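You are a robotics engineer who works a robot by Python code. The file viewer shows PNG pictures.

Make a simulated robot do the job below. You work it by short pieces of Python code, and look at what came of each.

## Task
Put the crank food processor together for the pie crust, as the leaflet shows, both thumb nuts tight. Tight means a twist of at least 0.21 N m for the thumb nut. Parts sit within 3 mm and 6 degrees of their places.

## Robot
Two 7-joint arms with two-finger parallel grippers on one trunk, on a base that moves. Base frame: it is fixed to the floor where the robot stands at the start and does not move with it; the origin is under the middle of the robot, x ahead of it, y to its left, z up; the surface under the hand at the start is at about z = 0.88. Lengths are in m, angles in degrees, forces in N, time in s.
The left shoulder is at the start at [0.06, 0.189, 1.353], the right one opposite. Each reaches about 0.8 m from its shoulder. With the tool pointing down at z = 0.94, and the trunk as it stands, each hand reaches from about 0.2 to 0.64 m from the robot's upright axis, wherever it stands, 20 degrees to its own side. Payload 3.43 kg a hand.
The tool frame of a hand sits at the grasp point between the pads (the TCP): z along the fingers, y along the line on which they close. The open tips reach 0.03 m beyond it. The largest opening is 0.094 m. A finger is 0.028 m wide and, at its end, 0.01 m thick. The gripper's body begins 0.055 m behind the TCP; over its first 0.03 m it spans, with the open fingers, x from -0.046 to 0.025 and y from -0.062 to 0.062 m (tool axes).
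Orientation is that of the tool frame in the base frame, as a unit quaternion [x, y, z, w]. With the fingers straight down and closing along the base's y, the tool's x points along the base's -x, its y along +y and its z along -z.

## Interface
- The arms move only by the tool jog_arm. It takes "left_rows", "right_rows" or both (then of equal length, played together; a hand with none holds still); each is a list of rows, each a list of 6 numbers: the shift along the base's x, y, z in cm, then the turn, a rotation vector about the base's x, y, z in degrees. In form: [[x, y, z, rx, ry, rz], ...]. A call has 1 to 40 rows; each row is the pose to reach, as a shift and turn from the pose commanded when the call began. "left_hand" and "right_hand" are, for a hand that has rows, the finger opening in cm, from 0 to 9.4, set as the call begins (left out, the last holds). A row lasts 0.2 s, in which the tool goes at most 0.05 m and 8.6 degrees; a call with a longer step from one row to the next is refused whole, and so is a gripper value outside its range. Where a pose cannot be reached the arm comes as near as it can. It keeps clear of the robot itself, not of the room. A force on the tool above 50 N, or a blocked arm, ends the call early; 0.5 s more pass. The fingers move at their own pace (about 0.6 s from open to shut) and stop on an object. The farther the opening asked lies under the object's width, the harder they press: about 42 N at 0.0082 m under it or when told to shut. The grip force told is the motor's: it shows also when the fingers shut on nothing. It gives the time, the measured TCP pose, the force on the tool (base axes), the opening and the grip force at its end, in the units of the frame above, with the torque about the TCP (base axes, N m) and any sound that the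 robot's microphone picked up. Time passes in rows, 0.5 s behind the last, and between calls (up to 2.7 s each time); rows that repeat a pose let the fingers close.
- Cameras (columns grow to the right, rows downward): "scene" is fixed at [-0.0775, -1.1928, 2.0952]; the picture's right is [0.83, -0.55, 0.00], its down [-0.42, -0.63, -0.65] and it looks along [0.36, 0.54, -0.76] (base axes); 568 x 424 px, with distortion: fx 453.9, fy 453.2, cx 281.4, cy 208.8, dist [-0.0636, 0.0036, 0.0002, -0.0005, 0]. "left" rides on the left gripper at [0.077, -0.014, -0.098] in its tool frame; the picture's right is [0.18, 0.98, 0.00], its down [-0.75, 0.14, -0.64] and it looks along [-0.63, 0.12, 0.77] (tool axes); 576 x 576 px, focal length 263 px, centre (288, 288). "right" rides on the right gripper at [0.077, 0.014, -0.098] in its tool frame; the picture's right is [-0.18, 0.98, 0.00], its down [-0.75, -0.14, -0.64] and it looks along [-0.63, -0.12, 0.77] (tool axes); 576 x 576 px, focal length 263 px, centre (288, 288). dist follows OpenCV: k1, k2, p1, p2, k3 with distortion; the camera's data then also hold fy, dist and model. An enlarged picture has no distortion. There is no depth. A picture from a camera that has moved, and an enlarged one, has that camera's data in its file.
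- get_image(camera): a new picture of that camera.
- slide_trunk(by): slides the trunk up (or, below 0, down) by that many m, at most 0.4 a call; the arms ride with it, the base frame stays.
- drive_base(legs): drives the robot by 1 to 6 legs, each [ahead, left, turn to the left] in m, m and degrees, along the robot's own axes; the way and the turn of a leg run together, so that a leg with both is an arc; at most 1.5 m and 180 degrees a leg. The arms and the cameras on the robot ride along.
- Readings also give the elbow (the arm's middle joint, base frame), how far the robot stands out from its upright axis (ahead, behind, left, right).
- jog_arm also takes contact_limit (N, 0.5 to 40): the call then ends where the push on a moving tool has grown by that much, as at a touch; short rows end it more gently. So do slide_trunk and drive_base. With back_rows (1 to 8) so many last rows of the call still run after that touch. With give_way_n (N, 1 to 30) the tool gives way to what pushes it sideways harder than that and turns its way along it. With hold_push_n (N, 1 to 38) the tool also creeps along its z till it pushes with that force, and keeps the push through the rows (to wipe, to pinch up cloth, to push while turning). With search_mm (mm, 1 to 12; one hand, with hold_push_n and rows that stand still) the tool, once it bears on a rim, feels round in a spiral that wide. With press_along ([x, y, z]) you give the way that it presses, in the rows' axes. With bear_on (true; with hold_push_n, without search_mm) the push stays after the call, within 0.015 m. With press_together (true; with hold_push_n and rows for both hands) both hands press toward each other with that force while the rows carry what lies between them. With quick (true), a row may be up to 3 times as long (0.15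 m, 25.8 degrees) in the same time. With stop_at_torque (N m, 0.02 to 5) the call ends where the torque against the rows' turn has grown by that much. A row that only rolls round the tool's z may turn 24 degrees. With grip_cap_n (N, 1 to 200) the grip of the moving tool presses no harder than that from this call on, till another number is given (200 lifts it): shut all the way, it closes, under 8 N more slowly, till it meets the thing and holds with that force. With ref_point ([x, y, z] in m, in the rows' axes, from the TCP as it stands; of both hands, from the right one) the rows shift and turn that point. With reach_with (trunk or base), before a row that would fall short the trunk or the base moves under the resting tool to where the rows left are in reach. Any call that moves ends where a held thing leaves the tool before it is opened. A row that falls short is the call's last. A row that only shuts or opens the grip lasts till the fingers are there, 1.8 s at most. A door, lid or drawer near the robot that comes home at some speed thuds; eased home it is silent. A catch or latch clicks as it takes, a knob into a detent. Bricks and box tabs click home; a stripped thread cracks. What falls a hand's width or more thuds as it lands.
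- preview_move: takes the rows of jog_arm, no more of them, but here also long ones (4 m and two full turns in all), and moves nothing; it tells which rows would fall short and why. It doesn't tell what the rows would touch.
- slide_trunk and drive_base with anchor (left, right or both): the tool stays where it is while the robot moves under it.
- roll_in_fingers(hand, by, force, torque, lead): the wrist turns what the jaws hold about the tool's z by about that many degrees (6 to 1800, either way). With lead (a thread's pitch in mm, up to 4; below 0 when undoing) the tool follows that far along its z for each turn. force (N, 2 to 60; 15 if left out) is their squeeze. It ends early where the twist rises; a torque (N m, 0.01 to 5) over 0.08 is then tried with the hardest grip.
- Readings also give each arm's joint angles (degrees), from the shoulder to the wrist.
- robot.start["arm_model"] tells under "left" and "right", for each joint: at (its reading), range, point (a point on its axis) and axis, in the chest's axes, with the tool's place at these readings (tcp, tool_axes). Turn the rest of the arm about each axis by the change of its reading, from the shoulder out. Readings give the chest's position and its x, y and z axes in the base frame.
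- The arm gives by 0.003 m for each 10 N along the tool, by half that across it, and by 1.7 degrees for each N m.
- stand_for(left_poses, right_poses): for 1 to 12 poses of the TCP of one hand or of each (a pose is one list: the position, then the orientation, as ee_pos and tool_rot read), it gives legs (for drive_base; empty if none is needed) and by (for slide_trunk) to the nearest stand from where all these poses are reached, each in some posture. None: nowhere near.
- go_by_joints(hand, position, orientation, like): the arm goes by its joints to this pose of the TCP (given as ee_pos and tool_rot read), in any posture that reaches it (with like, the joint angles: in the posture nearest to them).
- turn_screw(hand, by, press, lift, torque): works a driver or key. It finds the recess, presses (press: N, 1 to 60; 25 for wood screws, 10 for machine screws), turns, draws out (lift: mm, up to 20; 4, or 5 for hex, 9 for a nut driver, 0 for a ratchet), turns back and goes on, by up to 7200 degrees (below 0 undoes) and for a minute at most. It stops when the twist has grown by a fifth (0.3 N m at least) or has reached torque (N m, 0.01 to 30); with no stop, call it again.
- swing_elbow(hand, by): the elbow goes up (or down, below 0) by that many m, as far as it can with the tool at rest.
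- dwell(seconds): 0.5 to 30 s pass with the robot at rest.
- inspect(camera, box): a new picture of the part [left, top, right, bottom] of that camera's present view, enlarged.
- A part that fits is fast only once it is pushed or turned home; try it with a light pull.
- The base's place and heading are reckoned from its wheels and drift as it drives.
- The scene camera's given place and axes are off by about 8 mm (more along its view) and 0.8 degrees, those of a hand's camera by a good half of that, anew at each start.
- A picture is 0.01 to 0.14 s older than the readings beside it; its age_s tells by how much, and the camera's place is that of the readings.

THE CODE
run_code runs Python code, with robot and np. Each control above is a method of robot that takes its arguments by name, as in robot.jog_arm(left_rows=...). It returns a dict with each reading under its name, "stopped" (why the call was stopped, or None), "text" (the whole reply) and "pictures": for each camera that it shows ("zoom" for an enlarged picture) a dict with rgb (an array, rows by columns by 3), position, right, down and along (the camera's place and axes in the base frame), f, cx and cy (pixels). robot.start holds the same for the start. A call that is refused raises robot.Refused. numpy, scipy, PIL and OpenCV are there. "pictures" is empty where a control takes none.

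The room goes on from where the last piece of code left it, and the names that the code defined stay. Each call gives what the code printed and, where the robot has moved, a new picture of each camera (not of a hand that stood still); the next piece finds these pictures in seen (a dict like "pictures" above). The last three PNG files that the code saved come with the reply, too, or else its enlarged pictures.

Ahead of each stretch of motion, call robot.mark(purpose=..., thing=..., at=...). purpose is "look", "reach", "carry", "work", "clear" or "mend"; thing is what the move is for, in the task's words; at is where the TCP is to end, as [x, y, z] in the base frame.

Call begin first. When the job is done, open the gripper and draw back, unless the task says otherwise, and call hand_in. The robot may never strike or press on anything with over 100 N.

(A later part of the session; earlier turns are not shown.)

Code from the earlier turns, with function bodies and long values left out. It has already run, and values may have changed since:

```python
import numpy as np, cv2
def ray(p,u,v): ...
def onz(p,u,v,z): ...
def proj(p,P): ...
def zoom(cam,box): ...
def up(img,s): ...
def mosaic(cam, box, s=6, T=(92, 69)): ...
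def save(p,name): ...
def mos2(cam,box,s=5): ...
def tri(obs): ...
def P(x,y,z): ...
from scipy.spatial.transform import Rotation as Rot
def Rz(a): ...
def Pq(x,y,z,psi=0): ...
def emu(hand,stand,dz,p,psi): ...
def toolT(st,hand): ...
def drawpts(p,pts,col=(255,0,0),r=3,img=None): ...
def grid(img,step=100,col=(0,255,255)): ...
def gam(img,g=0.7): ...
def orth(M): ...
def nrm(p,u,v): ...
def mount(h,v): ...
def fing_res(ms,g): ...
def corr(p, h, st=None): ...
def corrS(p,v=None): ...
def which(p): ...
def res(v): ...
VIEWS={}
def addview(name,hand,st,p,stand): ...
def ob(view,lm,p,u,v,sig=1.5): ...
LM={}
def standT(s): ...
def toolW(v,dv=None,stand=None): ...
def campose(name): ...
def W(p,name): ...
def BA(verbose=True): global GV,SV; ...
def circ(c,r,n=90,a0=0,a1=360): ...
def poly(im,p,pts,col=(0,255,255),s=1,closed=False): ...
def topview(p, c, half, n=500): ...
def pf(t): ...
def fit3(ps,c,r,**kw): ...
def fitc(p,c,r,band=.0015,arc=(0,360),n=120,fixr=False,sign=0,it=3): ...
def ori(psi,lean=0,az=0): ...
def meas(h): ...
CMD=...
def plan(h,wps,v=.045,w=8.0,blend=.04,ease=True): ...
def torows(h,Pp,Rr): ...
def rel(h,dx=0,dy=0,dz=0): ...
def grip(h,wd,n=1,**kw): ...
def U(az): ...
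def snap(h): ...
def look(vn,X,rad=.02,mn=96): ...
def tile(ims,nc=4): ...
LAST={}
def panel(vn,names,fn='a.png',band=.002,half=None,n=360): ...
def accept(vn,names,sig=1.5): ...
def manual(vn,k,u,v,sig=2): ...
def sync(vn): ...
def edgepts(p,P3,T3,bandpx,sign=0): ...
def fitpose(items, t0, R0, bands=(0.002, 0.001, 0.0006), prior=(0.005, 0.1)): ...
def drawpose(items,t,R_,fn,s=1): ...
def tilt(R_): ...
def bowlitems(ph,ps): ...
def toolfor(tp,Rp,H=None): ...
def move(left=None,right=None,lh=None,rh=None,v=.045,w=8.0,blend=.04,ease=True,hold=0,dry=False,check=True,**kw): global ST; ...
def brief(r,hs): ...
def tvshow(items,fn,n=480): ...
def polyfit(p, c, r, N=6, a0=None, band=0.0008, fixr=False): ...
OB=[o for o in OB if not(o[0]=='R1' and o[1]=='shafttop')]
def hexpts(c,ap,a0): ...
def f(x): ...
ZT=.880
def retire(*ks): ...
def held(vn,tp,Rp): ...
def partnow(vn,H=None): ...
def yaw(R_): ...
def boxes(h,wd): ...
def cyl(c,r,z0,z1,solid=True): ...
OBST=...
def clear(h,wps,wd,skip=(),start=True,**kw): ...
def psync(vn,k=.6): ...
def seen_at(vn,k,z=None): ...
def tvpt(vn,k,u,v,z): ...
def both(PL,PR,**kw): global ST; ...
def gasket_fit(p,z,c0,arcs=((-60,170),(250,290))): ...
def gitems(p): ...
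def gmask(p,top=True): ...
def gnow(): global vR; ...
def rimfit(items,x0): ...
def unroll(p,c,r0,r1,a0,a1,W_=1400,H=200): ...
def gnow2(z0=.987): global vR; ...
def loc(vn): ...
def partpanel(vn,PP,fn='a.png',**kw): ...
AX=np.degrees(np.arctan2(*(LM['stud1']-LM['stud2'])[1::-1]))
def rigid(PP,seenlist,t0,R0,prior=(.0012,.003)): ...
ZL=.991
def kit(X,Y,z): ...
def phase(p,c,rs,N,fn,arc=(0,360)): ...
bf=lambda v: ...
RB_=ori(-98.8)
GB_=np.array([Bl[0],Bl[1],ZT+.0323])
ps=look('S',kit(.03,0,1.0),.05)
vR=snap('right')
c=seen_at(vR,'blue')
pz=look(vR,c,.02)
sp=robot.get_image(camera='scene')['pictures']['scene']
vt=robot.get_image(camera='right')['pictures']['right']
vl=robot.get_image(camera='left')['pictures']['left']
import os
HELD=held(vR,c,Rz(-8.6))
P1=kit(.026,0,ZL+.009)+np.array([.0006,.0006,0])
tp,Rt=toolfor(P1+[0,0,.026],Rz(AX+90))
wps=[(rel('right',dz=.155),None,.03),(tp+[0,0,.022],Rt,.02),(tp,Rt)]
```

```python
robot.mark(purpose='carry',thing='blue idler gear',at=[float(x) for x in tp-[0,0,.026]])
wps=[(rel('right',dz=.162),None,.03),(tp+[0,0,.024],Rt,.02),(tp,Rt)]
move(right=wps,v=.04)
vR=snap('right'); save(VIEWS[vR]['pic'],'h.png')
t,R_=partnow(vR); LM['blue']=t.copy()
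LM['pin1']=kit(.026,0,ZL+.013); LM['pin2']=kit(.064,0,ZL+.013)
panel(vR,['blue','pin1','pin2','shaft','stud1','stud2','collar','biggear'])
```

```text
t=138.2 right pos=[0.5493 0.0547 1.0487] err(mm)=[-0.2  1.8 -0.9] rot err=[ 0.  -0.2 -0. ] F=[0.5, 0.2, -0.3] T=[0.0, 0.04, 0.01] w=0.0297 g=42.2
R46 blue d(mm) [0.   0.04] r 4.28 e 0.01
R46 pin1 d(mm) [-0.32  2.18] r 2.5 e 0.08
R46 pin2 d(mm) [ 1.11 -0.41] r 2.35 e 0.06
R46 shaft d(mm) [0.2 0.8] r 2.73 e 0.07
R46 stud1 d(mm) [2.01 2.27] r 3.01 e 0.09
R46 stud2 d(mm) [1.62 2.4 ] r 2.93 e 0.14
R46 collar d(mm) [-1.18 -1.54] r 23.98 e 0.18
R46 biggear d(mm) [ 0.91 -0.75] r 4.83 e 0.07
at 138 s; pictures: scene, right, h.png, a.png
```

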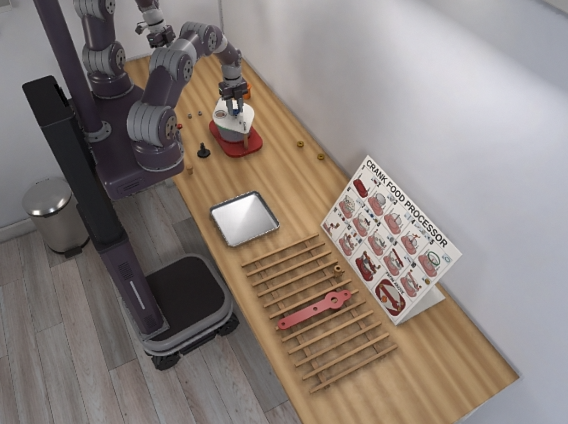

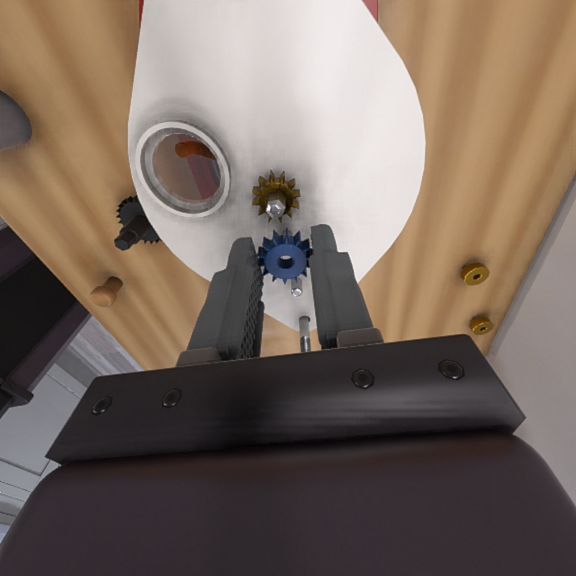

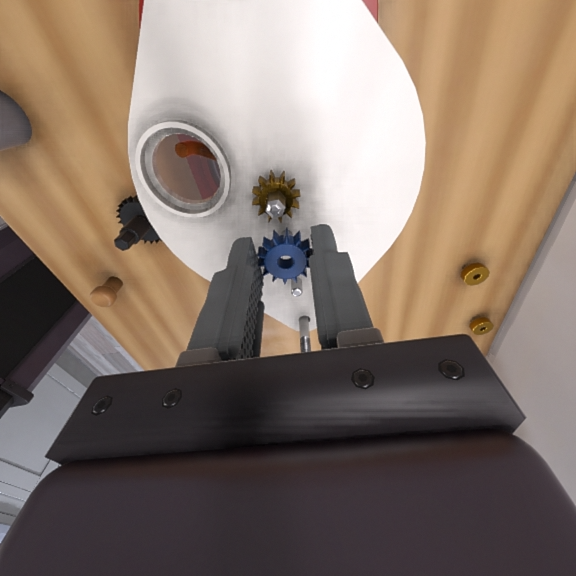

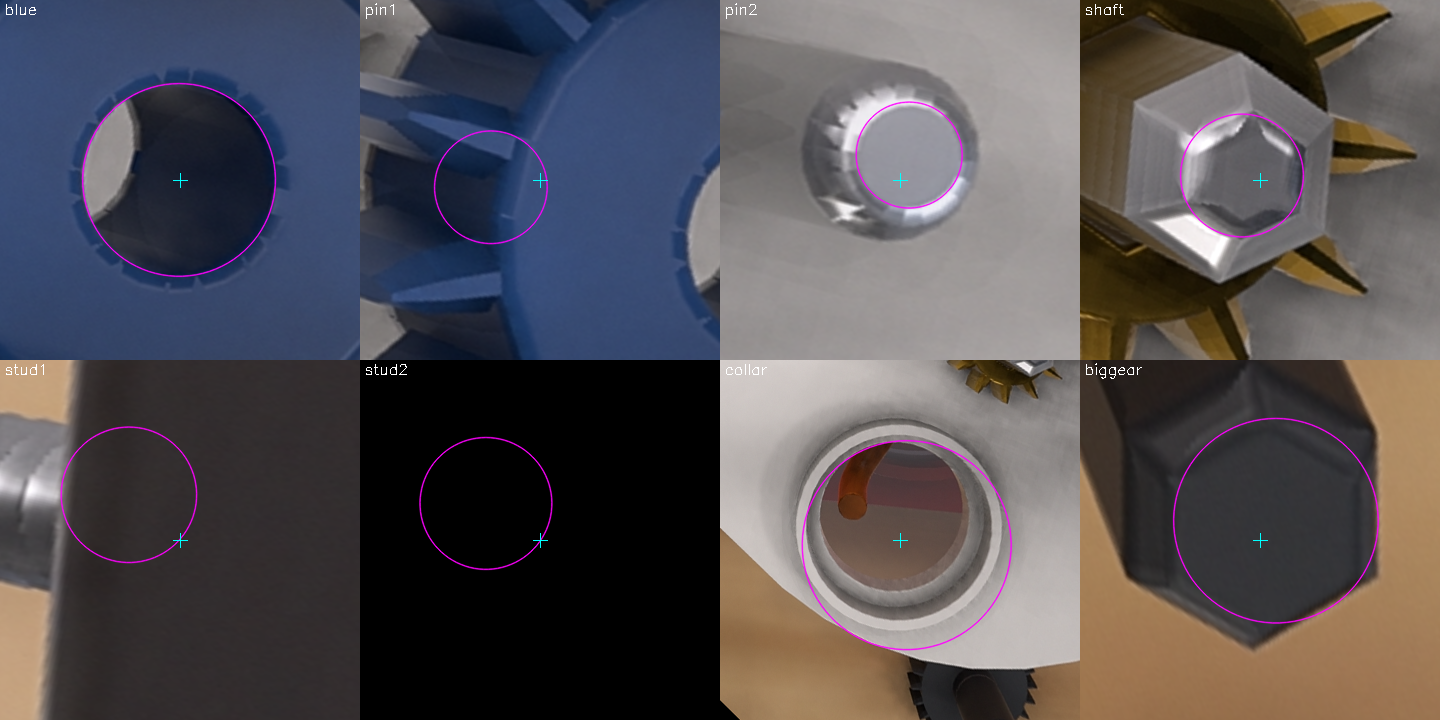

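```python
accept(vR,['shaft'],3)
panel(vR,['nut1','nut2'],'b.png'); accept(vR,['nut1','nut2'],2)
vL=snap('left'); save(VIEWS[vL]['pic'],'h.png')
panel(vL,['sp1','sp2','tube','crankhex','stud2','shaft','pin1','pin2','blue','stud1'],'a.png',band=.003)
```

```text
R46 nut1 d(mm) [ 0.7 -1. ] r 4.3 e 0.0
R46 nut2 d(mm) [ 0.45 -0.88] r 4.24 e 0.07
L47 sp1 d(mm) [0.11 1.67] r 7.4 e 0.06
L47 sp2 d(mm) [0.11 1.69] r 7.45 e 0.08
L47 tube d(mm) [0.35 2.06] r 20.84 e 0.06
L47 crankhex d(mm) [0.04 1.57] r 12.36 e 0.07
L47 stud2 d(mm) [-0.45  1.98] r 2.93 e 0.05
L47 shaft d(mm) [-0.56  3.07] r 2.65 e 0.09
L47 pin1 d(mm) [-8.22 -6.17] r 13.49 e 0.28
L47 pin2 d(mm) [-2.17 -1.4 ] r 2.33 e 0.16
L47 blue d(mm) [-1.2   2.43] r 4.37 e 0.07
L47 stud1 d(mm) [ 3.22 -2.81] r 2.77 e 0.18
at 138 s; pictures: b.png, h.png, a.png
```

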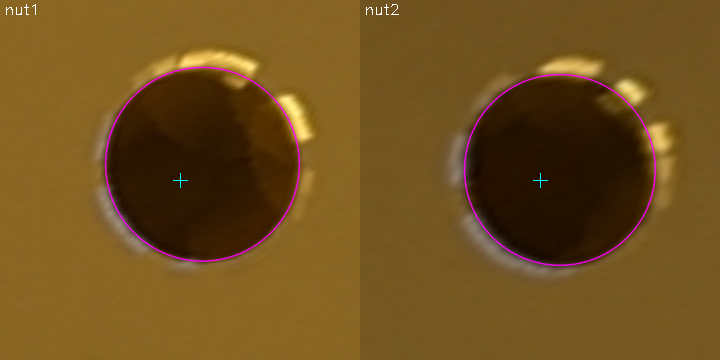

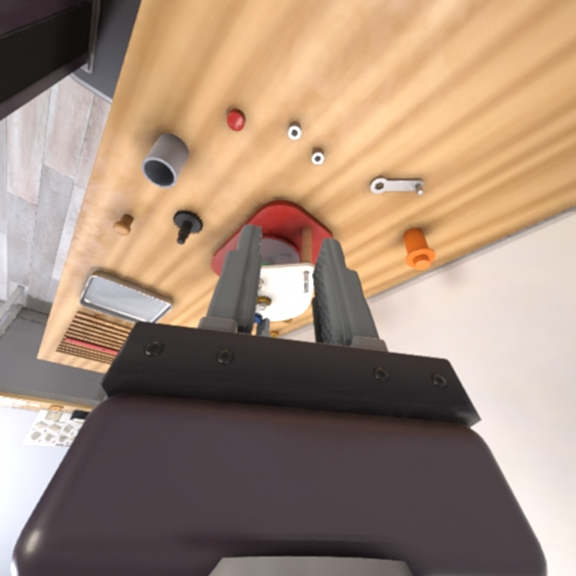

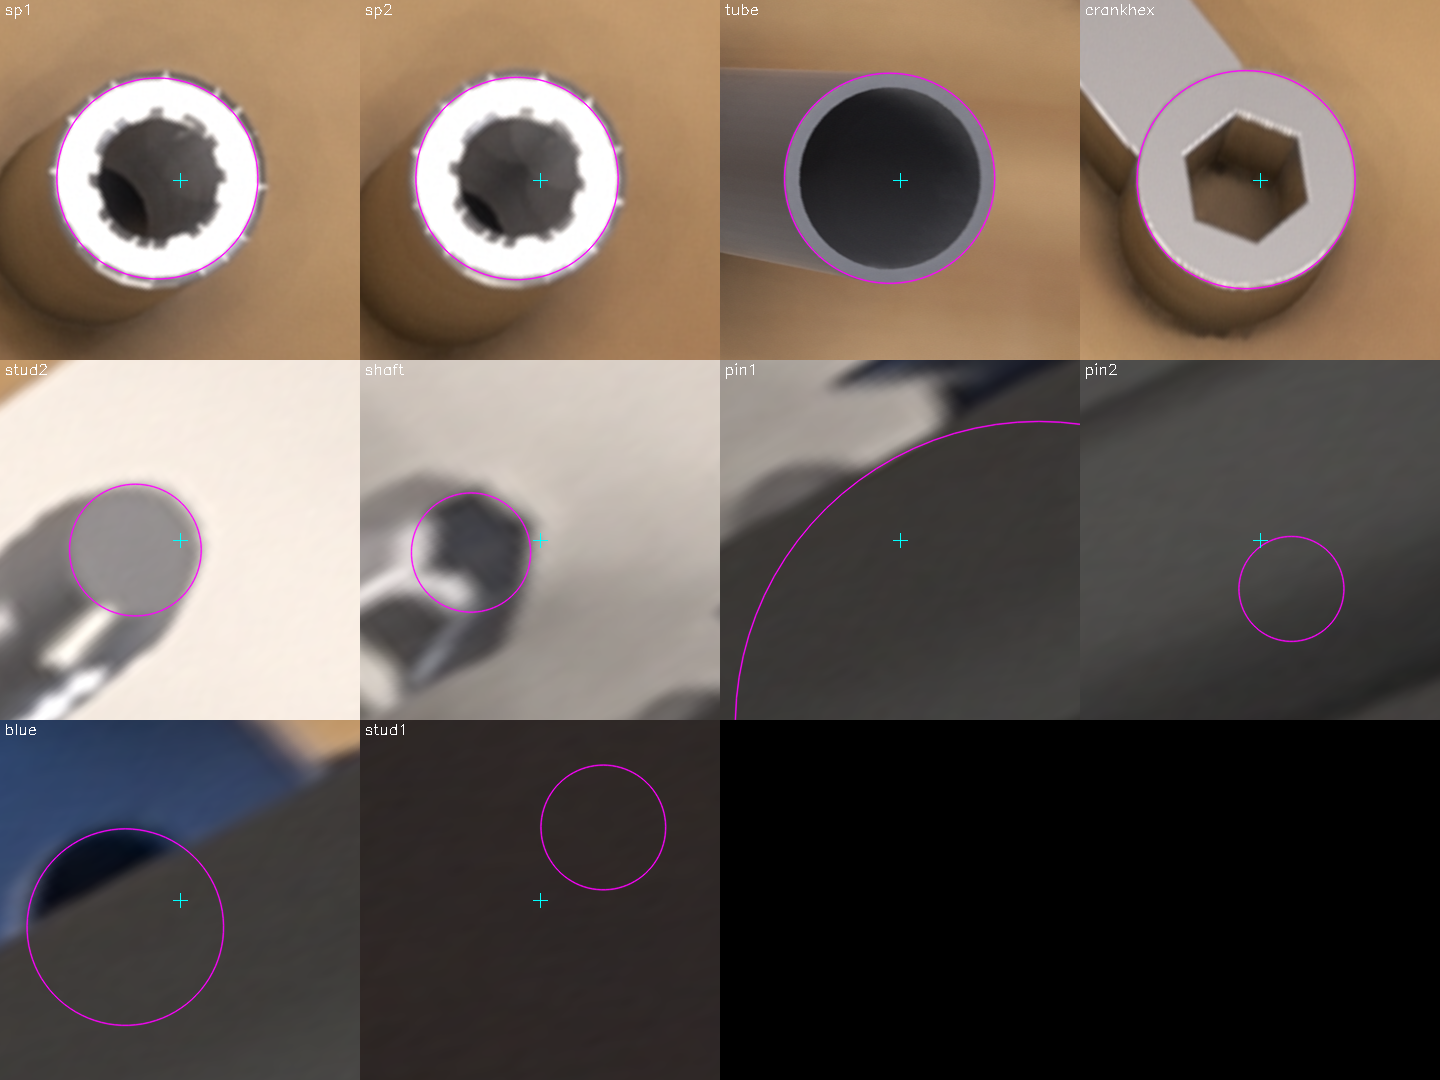

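```python
OB[:]=[o for o in OB if not(o[0]==vR and o[1]=='shaft')]
p=LAST[(vR,'biggear')][0]
cc,rr,aa,im0=polyfit(p,LM['biggear']+[.0005,-.0005,0],.0042,6,30); print(cc-LM['biggear'],rr,aa)
u,v=proj(p,cc)[0]; ob(vR,'biggear',p,u,v,2)
loc(vR)
p2=seen_at(vR,'pin2'); print('pin2',p2,(p2-LM['pin2'])*1000)
sh=seen_at(vR,'shaft'); print('shaft',sh,(sh-LM['shaft'])*1000)
t,R_=partnow(vR); print('blue',t,seen_at(vR,'blue',t[2]),yaw(R_))
g0=np.array([sh[0],sh[1],ZL+.009]); pg=look(vR,g0,.018)
gf=lambda v:np.clip(v[:,0]-v[:,2]-20,0,None)
print('gold',phase(pg,g0,[.011,.012,.013],12,gf),'want',AX%30)
pb=look(vR,t,.02); print('blue',phase(pb,t,[.0125,.0135,.0145],14,bf),'want',(AX+90)%(360/14))
tvshow([(pg,g0,.018,'gold'),(pb,t,.02,'blue'),(look(vR,LM['collar'],.032),LM['collar'],.03,'collar')],'a.png')
save(im0,'b.png')
```

```text
[ 0.0008 -0.0012  0.    ] 0.004359350514361742 30.882817674045228
loc R46 [-0.51  1.03  0.14  0.25  0.23 -0.35] res [0.3 0.4 0.6]
pin2 [0.5458 0.0134 1.004 ] [0.5511 0.5272 0.    ]
shaft [0.5506 0.0784 1.0135] [-0.3318  1.7804  0.    ]
blue [0.5492 0.0535 1.0248] [0.5492 0.0535 1.0248] -5.074713029330632
gold [25.2 25.2 25.2] want 24.92611380782408
blue [19.7 19.7 19.8] want 20.640399522109796
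at 138 s; pictures: a.png, b.png
```

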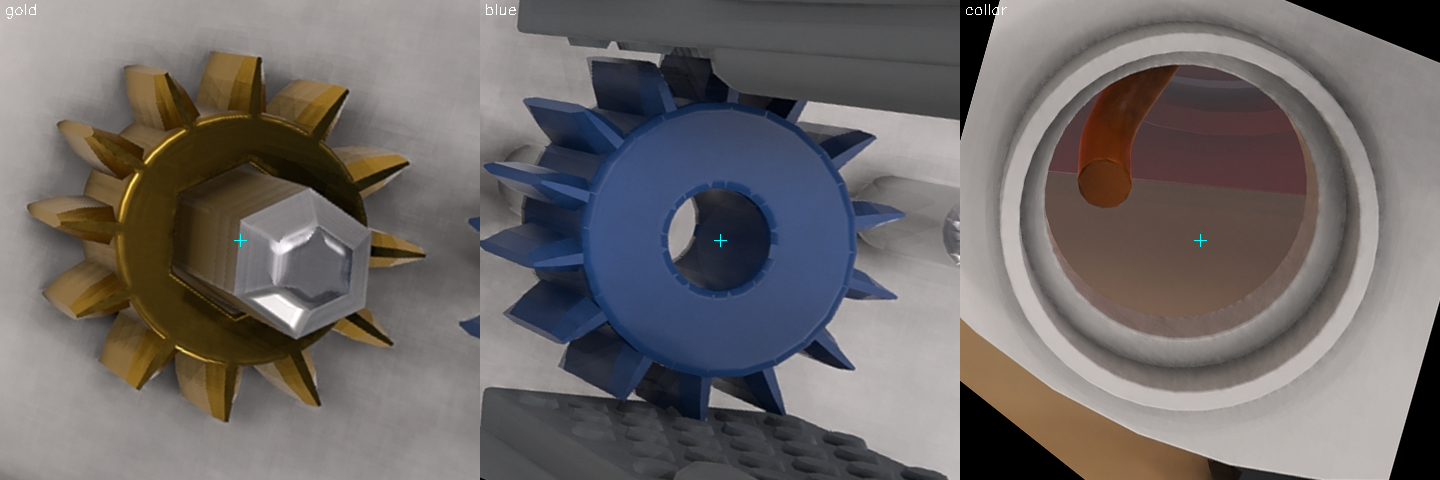

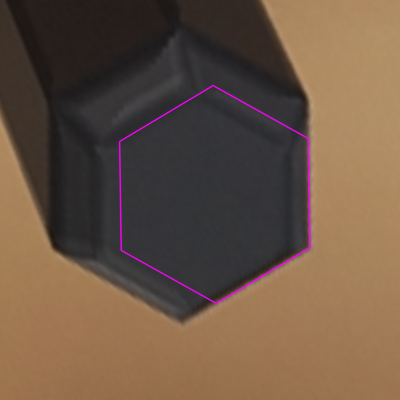

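```python
LM['pin2']=p2.copy(); LM['pin1']=kit(.026,0,ZL+.013)+[.0006,.00055,0]
d=LM['pin1']-t; print(d)
R1=Rz(.8)*CMD['right'][1]
move(right=[(rel('right',d[0],d[1]*.7,-.009),R1)],v=.005)
vR=snap('right')
panel(vR,['nut1','nut2','pin2'],'b.png'); accept(vR,['nut1','nut2'],2); accept(vR,['pin2'],1.5); loc(vR)
t,R_=partnow(vR); print('blue',t,(t-LM['pin1'])*1000,yaw(R_))
```

```text
[ 0.0001 -0.0022 -0.0208]
t=139.2 right pos=[0.5501 0.0527 1.0406] err(mm)=[ 0.6  1.4 -0. ] rot err=[-0.1  0.1 -0.2] F=[-0.1, 0.7, 0.1] T=[0.03, 0.0, 0.0] w=0.0297 g=41.6
R48 nut1 d(mm) [1.23 0.75] r 4.29 e 0.01
R48 nut2 d(mm) [1.15 1.22] r 4.22 e 0.07
R48 pin2 d(mm) [1.62 0.07] r 2.34 e 0.05
loc R48 [-1.48  0.08  0.22 -0.75 -0.31 -0.7 ] res [0.3 0.4 0.5]
blue [0.5493 0.0509 1.0167] [ 0.0595 -0.373  12.6801] -4.448942371641775
at 139 s; pictures: scene, right, b.png
```

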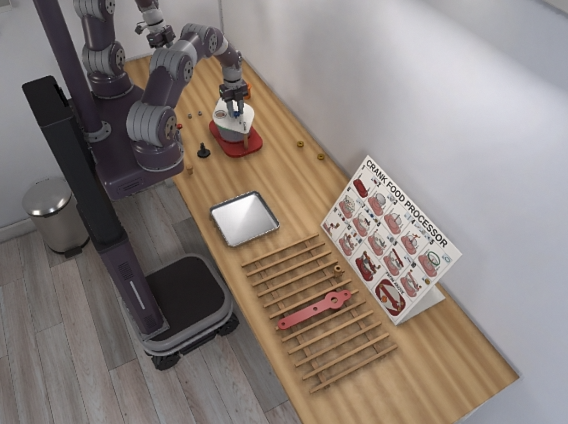

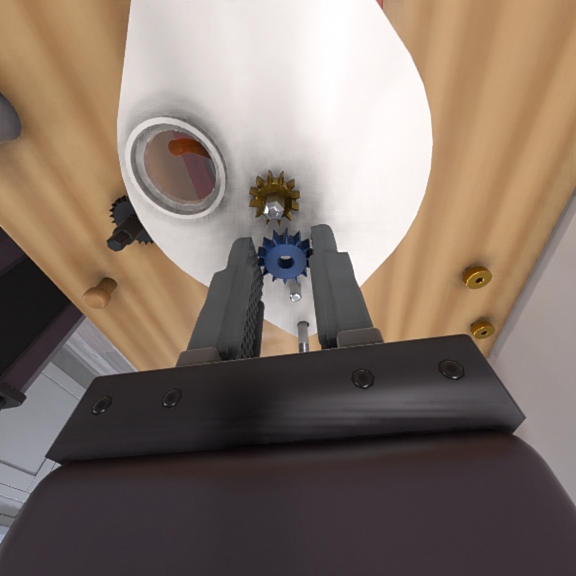

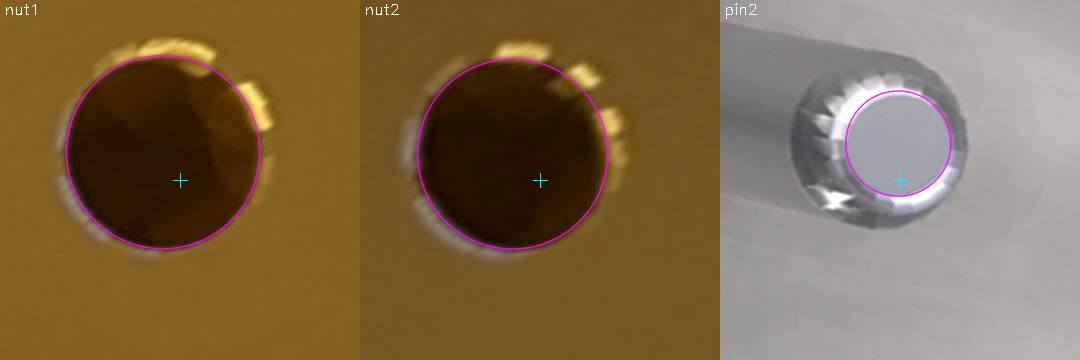

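```python
move(right=[(rel('right',0,.0001,-(t[2]-(ZL+.009))+.0003),None)],v=.005,contact_limit=5)
vR=snap('right')
panel(vR,['nut1','nut2','pin2'],'b.png'); accept(vR,['nut1','nut2'],2); accept(vR,['pin2'],1.5); loc(vR)
t,R_=partnow(vR); print('blue',t,(t-LM['pin1'])*1000,yaw(R_))
save(look(vR,t+[0,.005,0],.035),'a.png')
```

```text
t=140.4 right pos=[0.5496 0.0528 1.0254] err(mm)=[0.1 1.4 1.1] rot err=[-0.1  0.1 -0.2] F=[-0.5, 0.0, 0.9] T=[0.0, 0.0, -0.02] w=0.0297 g=41.9
R49 nut1 d(mm) [0.88 0.75] r 4.29 e 0.0
R49 nut2 d(mm) [0.68 1.27] r 4.22 e 0.07
R49 pin2 d(mm) [ 1.2  -0.49] r 2.26 e 0.04
loc R49 [-1.13  0.34 -0.03 -1.29 -0.79 -0.96] res [0.7 0.6 0.8]
blue [0.5494 0.0509 1.001 ] [ 0.1564 -0.3958 -2.9762] -4.527904803911876
at 140 s; pictures: scene, right, b.png, a.png
```

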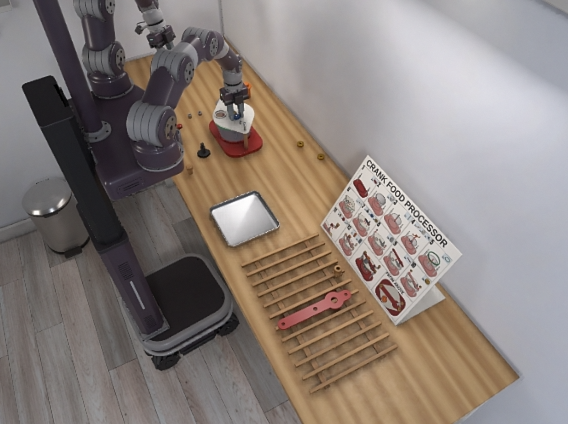

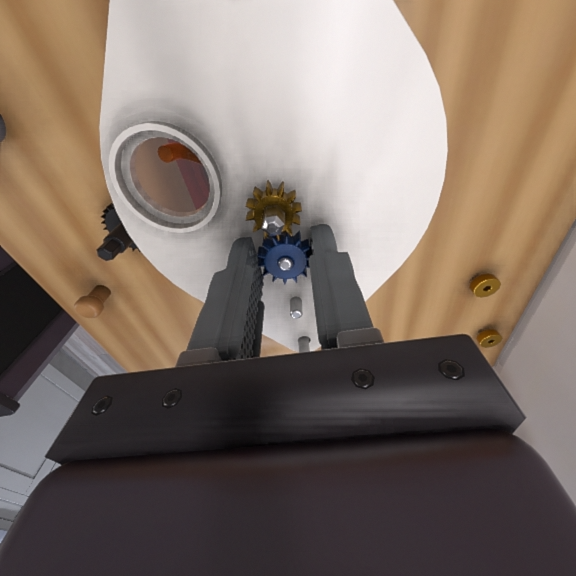

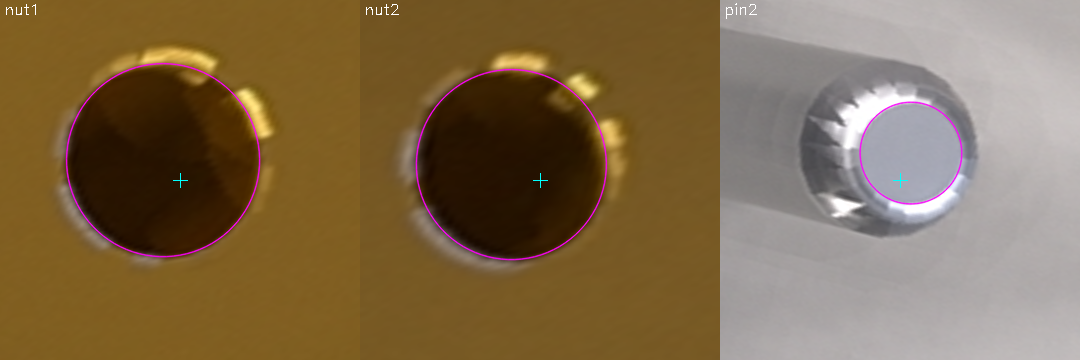

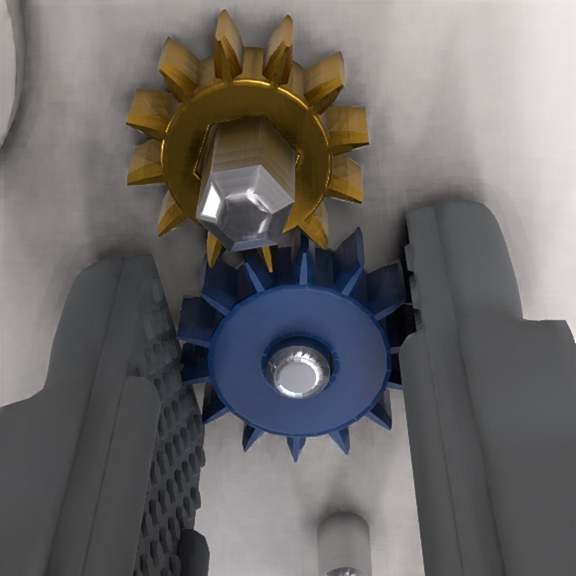

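```python
accept(vL,['sp1','sp2','tube','crankhex','stud2'],2); loc(vL)
B=LM['biggear'].copy()
pl_=look(vL,B-[0,0,.025],.04); pr_=look(vR,B-[0,0,.025],.04)
g0=np.array([B[0],B[1],ZT+.009]); df=lambda v:np.clip(120-v[:,0],0,None)
print(phase(pl_,g0,[.023,.024,.025],24,df,arc=(0,180)))
ims=[]
for p in (pl_,pr_):
    im=gam(p['rgb'],.5).copy()
    for z in (.009,.02,.03,.04,.05): poly(im,p,circ([B[0],B[1],ZT+z],.009),(0,255,255))
    ims.append(im)
ims.append(gam(topview(pl_,g0,.032,576)['rgb'],.5))
save(np.hstack(ims),'a.png')
```

```text
loc L47 [-0.17 -1.07  0.46 -1.18  0.25 -0.09] res [0.2 0.3 0.3 0.2 0.2]
[7.5 7.7 7.3]
at 140 s; pictures: a.png
```

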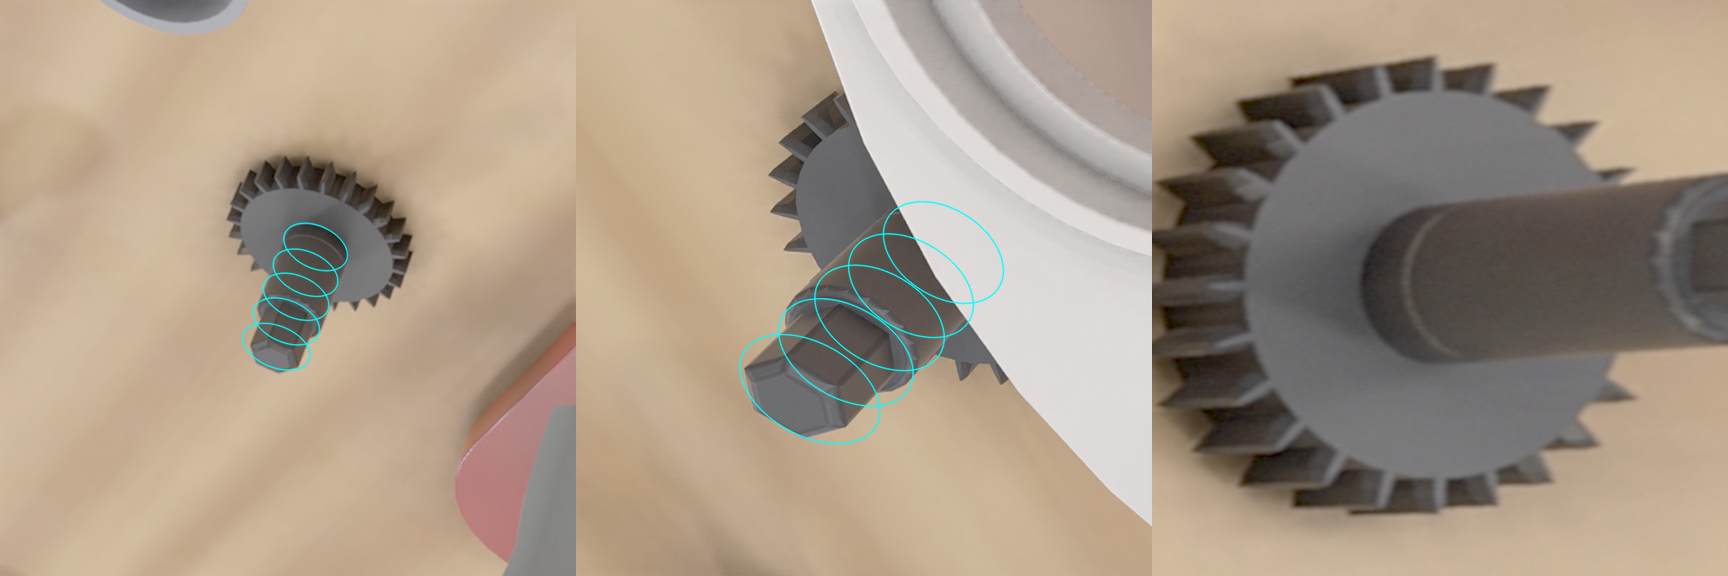

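```python
OBST['blue']=cyl(LM['pin1'],.016,ZL,ZL+.009)
robot.mark(purpose='clear',thing='blue idler gear',at=[float(x) for x in rel('right',dz=.035)])
grip('right',3.7)
Rg=ori(-60); G=np.array([B[0],B[1],.950])
wps=[(rel('right',dz=.035),None,.02),(G+[.004,0,.105],Rg,.04),(G+[0,0,.026],Rg)]
clear('right',wps,.037,skip=('blue','pin1'))
robot.mark(purpose='reach',thing='black big gear',at=[float(x) for x in G])
move(right=wps,v=.04)
vR=snap('right'); save(VIEWS[vR]['pic'],'h.png')
panel(vR,['biggear','tube','sp1','sp2','nut1','nut2','stud1','pin2'])
```

```text
t=141.1 right pos=[0.549  0.0519 1.0236] err(mm)=[-0.5  0.5 -0.7] rot err=[-0.2  0.1 -0.2] F=[-0.9, 0.9, 0.1] T=[-0.01, -0.01, 0.0] w=0.0369 g=0.1
clearance {'bowl': (34, 'f1', 0.0), 'shaft': (16, 'f1', 0.19), 'pin2': (26, 'f2', 0.0), 'collar': (14, 'f2', 0.0), 'gold': (8, 'f2', 0.0), 'lid': (32, 'F1', 0.87), 'biggear': (14, 'f1', 0.97)}
t=143.2 right pos=[0.3941 0.0518 0.9767] err(mm)=[-1.  -1.   0.7] rot err=[ 0.2  0.3 -0. ] F=[0.0, 0.0, -0.5] T=[-0.02, 0.0, -0.01] w=0.0369 g=0.1
R50 biggear d(mm) [ 0.79 -0.57] r 5.07 e 0.11
R50 tube d(mm) [ 1.65 -0.75] r 21.24 e 0.45
R50 sp1 d(mm) [1.95 1.95] r 7.8 e nan
R50 sp2 d(mm) [1.95 1.95] r 7.8 e nan
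R50 nut1 d(mm) [-1.78  1.02] r 4.24 e 0.2
R50 nut2 d(mm) [1.41 1.55] r 4.16 e 0.27
R50 stud1 d(mm) [-1.32  1.84] r 3.08 e 0.12
R50 pin2 d(mm) [1.54 1.98] r 2.42 e 0.12
at 143 s; pictures: scene, right, h.png, a.png
```

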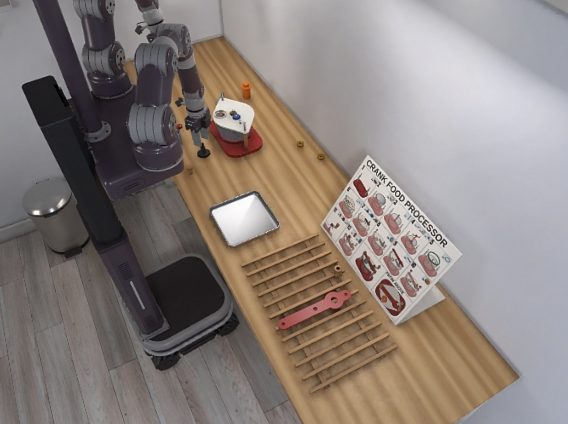

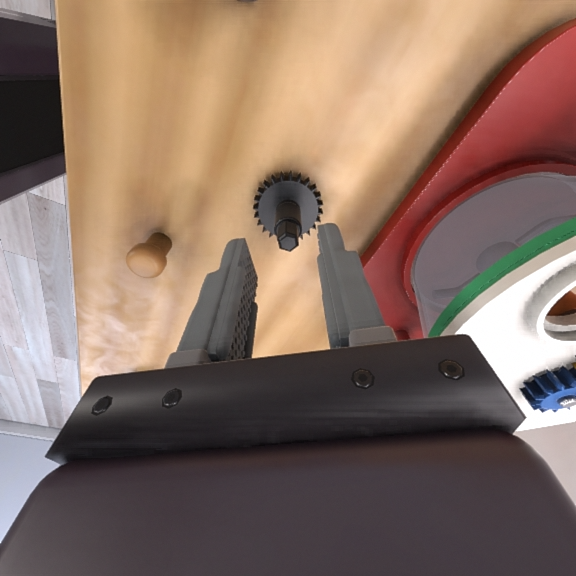

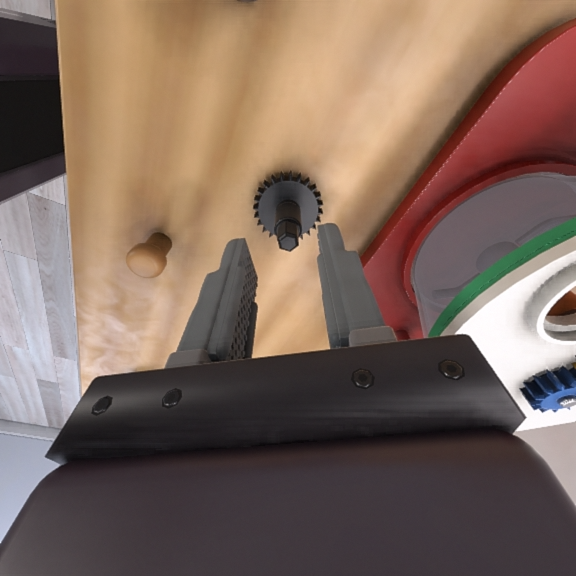

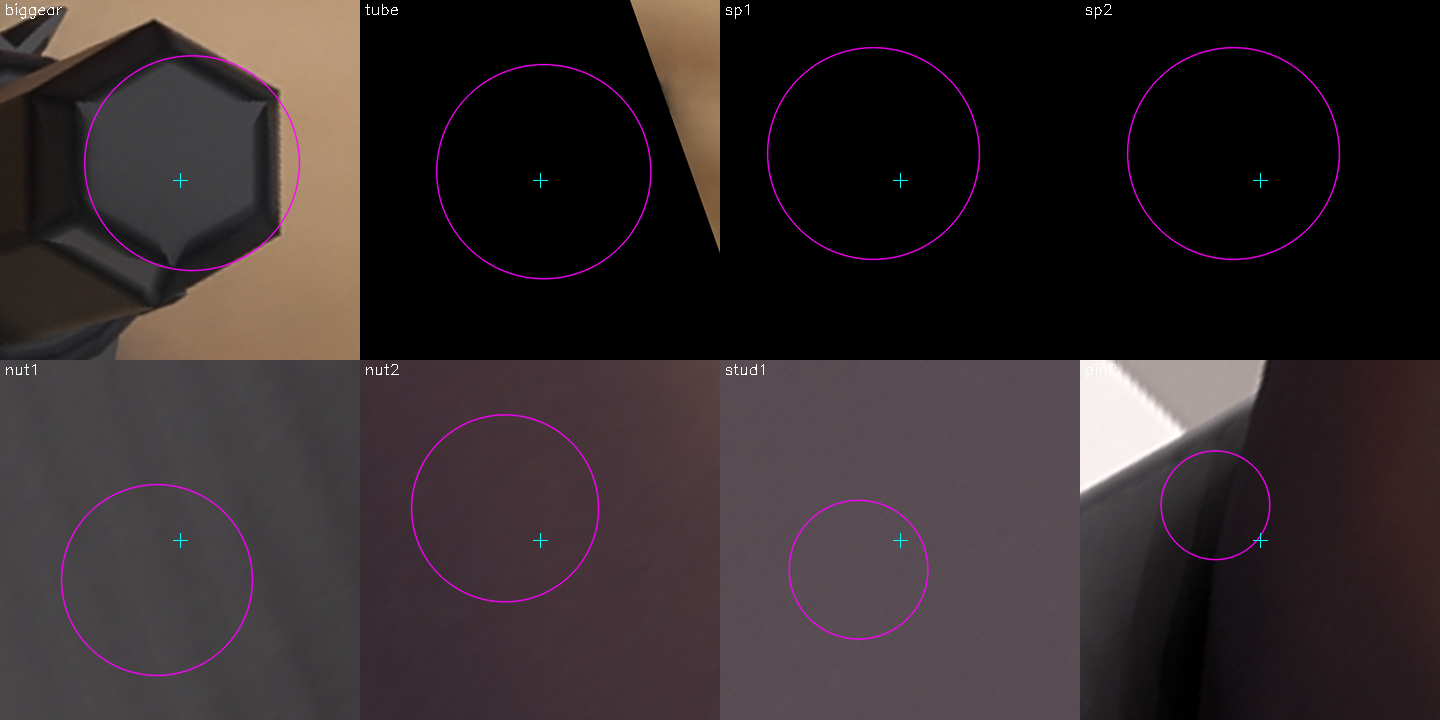

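```python
manual(vR,'biggear',172,163,1.5)
panel(vR,['pin1'],'b.png'); accept(vR,['pin1'],3); loc(vR)
tt,Rm=toolW(VIEWS[vR]); print(tt,(tt-G)*1000,yaw(Rot.from_matrix(Rm)))
K0=np.array([.306,-.012,ZT+.02]); pk=look(vR,K0,.03); pkl=look(vL,K0,.03); pks=look('S',K0,.03)
KN={'R':pk,'L':pkl}
save(np.hstack([pk['rgb'],pkl['rgb'],cv2.resize(pks['rgb'],(768,576))]),'a.png')
pgear=look(vR,g0,.032)
c2,r2,e2=fitc(pgear,g0,.021,band=.0012,arc=(-20,250)); print(c2,r2,e2)
print(phase(pgear,c2,[.023,.024,.025],24,lambda v:v[:,2]-v[:,0]))
```

```text
R50 pin1 d(mm) [-1.35  0.65] r 2.13 e 0.07
loc R50 [-0.86  0.09  0.78 -0.19 -0.09  0.46] res [0.6 0.4]
[0.3941 0.0526 0.9769] [-1.0091 -0.2191 26.854 ] 120.00641545908161
[0.3954 0.0531 0.889 ] 0.02153583210165135 2.7996220876583267e-05
[0.8 0.9 1.3]
at 143 s; pictures: b.png, a.png
```

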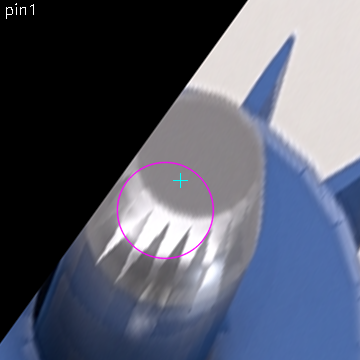

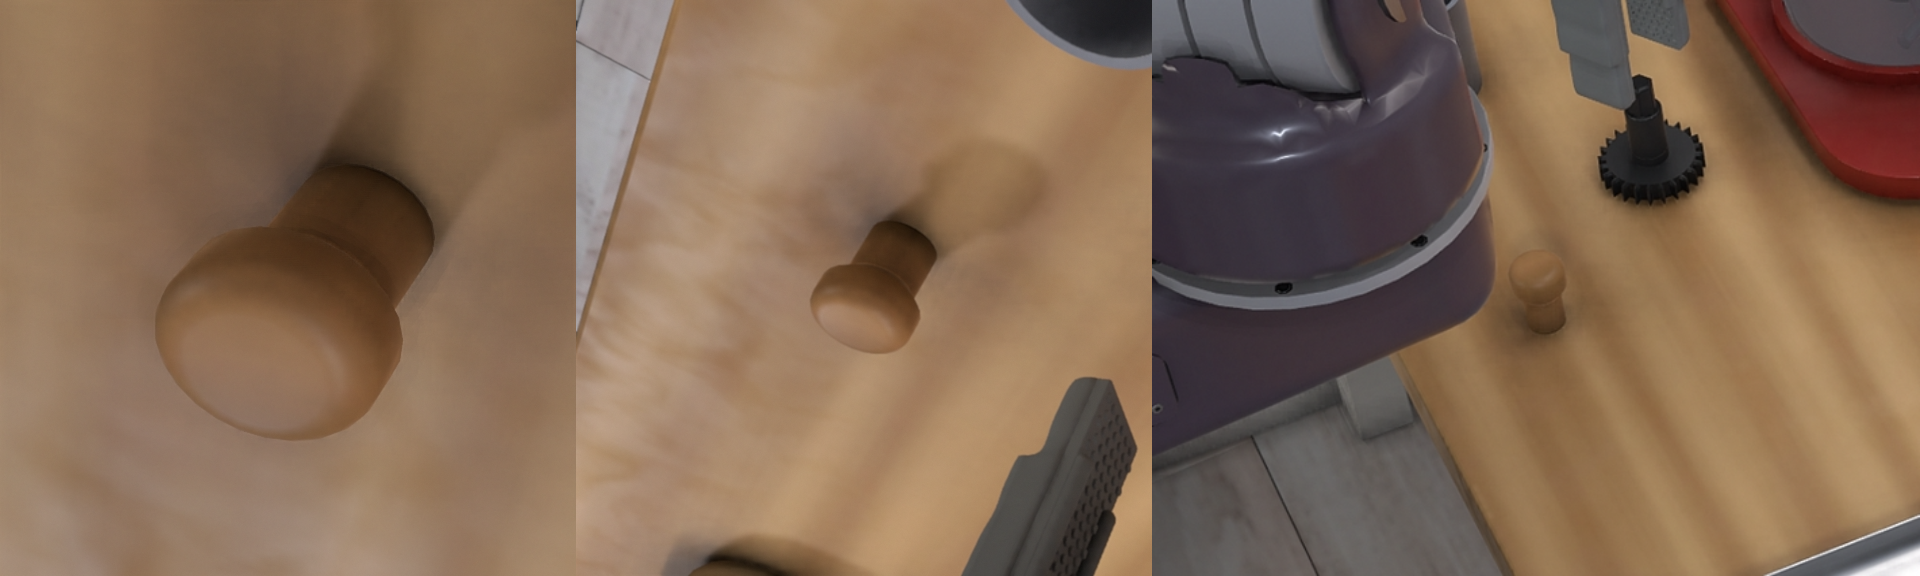

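```python
OB[:]=[o for o in OB if not(o[0]==vR and o[1]=='pin1')]; manual(vR,'pin1',200,152,5); loc(vR)
tt,Rm=toolW(VIEWS[vR]); d=G-tt; print(d)
KN['R']=W(pk,vR); KN['S']=pks
move(right=[(rel('right',d[0]*.7,d[1]*.7,d[2]+.0005),Rz(.5)*CMD['right'][1])],v=.012)
grip('right',0,2)
vR=snap('right')
pgear=look(vR,g0,.032); ph=look(vR,B,.009)
c2,r2,e2=fitc(pgear,g0,.0215,band=.0012,arc=(30,210)); print(c2,r2,e2)
print(phase(pgear,c2,[.023,.024,.025],24,lambda v:v[:,2]-v[:,0],arc=(30,210)))
tvshow([(pgear,g0,.03,'gear'),(ph,B,.009,'hex')],'a.png')
```

```text
loc R50 [-0.74 -0.13  0.18 -0.42  0.51  0.94] res [0.8 1.6]
[ 0.0009  0.0004 -0.0263]
t=144.4 right pos=[0.3955 0.0553 0.9499] err(mm)=[-0.2  2.2 -0.3] rot err=[-0.2 -0.  -0. ] F=[-0.7, 0.6, 0.5] T=[-0.05, 0.01, 0.03] w=0.0369 g=0.0
t=145.2 right pos=[0.3949 0.053  0.95  ] err(mm)=[-0.8 -0.1 -0.2] rot err=[ 0.1 -0.5 -0.2] F=[0.2, 0.6, 1.1] T=[0.02, -0.03, -0.04] w=0.0107 g=42.0
[0.3962 0.053  0.889 ] 0.021450219929649187 2.5651126891007917e-05
[ 0.3 15.   0.5]
at 145 s; pictures: scene, right, a.png
```

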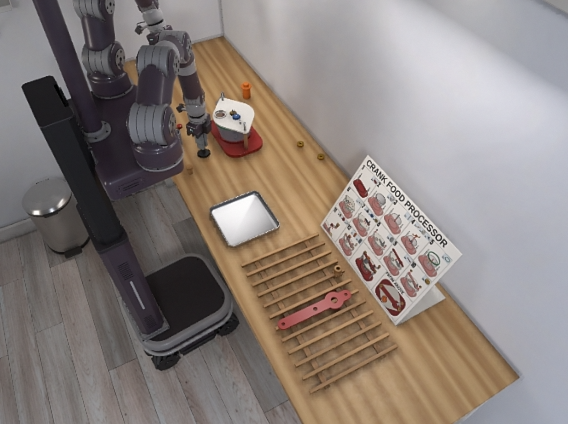

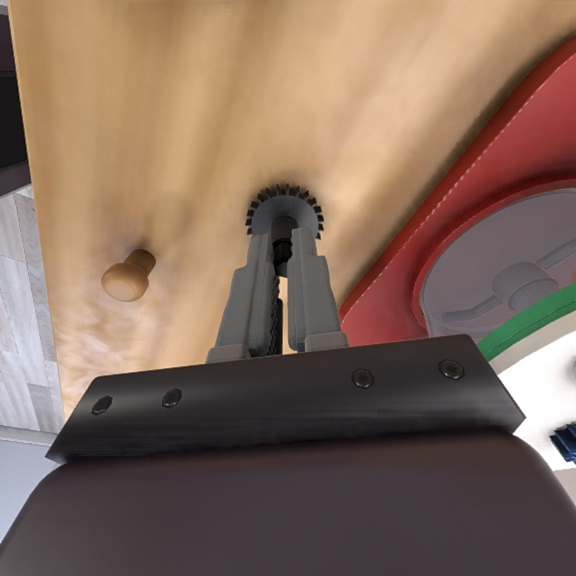

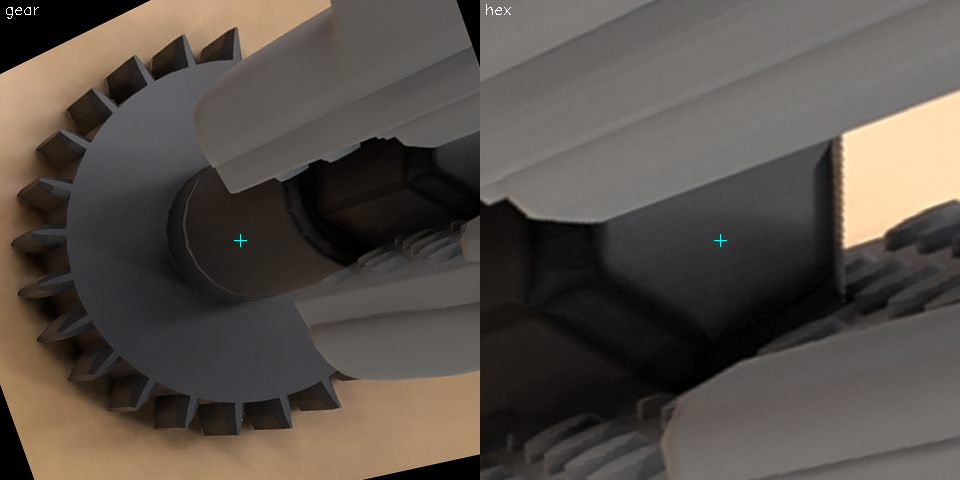

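```python
HELD=held(vR,c2,Rz(30.2)); print(HELD[0]); retire('biggear'); OBST.pop('biggear'); LM.pop('biggear')
P2=np.array([*LM['pin2'][:2],ZL+.009])
tp,Rt=toolfor(P2+[0,0,.019],Rz(AX+120)); print(tp,yaw(Rt),tilt(Rt))
robot.mark(purpose='carry',thing='black big gear',at=[float(x) for x in tp-[0,0,.019]])
wps=[(rel('right',dz=.15),None,.035),(tp+[-.0008,0,.022],Rt,.02),(tp+[-.0008,0,0],Rt)]
clear('right',wps,.011)
move(right=wps,v=.04)
vR=snap('right'); save(VIEWS[vR]['pic'],'h.png')
panel(vR,['pin1','nut1','nut2','shaft','stud1'])
```

```text
[ 0.     -0.0004  0.0607]
[0.5457 0.0134 1.0797] 115.10732306933974 [0.46 0.15]
clearance {'bowl': (33, 'body', 0.0), 'collar': (35, 'body', 0.0), 'lid': (22, 'body', 0.0), 'post1': (28, 'f2', 0.97)}
t=147.7 right pos=[0.543  0.0141 1.0785] err(mm)=[-1.9  0.7 -1.2] rot err=[ 0.  -0.1  0.3] F=[-0.5, 1.0, -0.2] T=[-0.01, -0.04, -0.02] w=0.0107 g=41.8
R52 pin1 d(mm) [ 0.6  -1.08] r 2.25 e 0.05
R52 nut1 d(mm) [ 1.63 -0.29] r 4.29 e 0.01
R52 nut2 d(mm) [-1.5  1.6] r 5.13 e 0.18
R52 shaft d(mm) [0.17 0.73] r 2.4 e 0.05
R52 stud1 d(mm) [ 0.1  -0.24] r 4.82 e 0.12
at 148 s; pictures: scene, right, h.png, a.png
```

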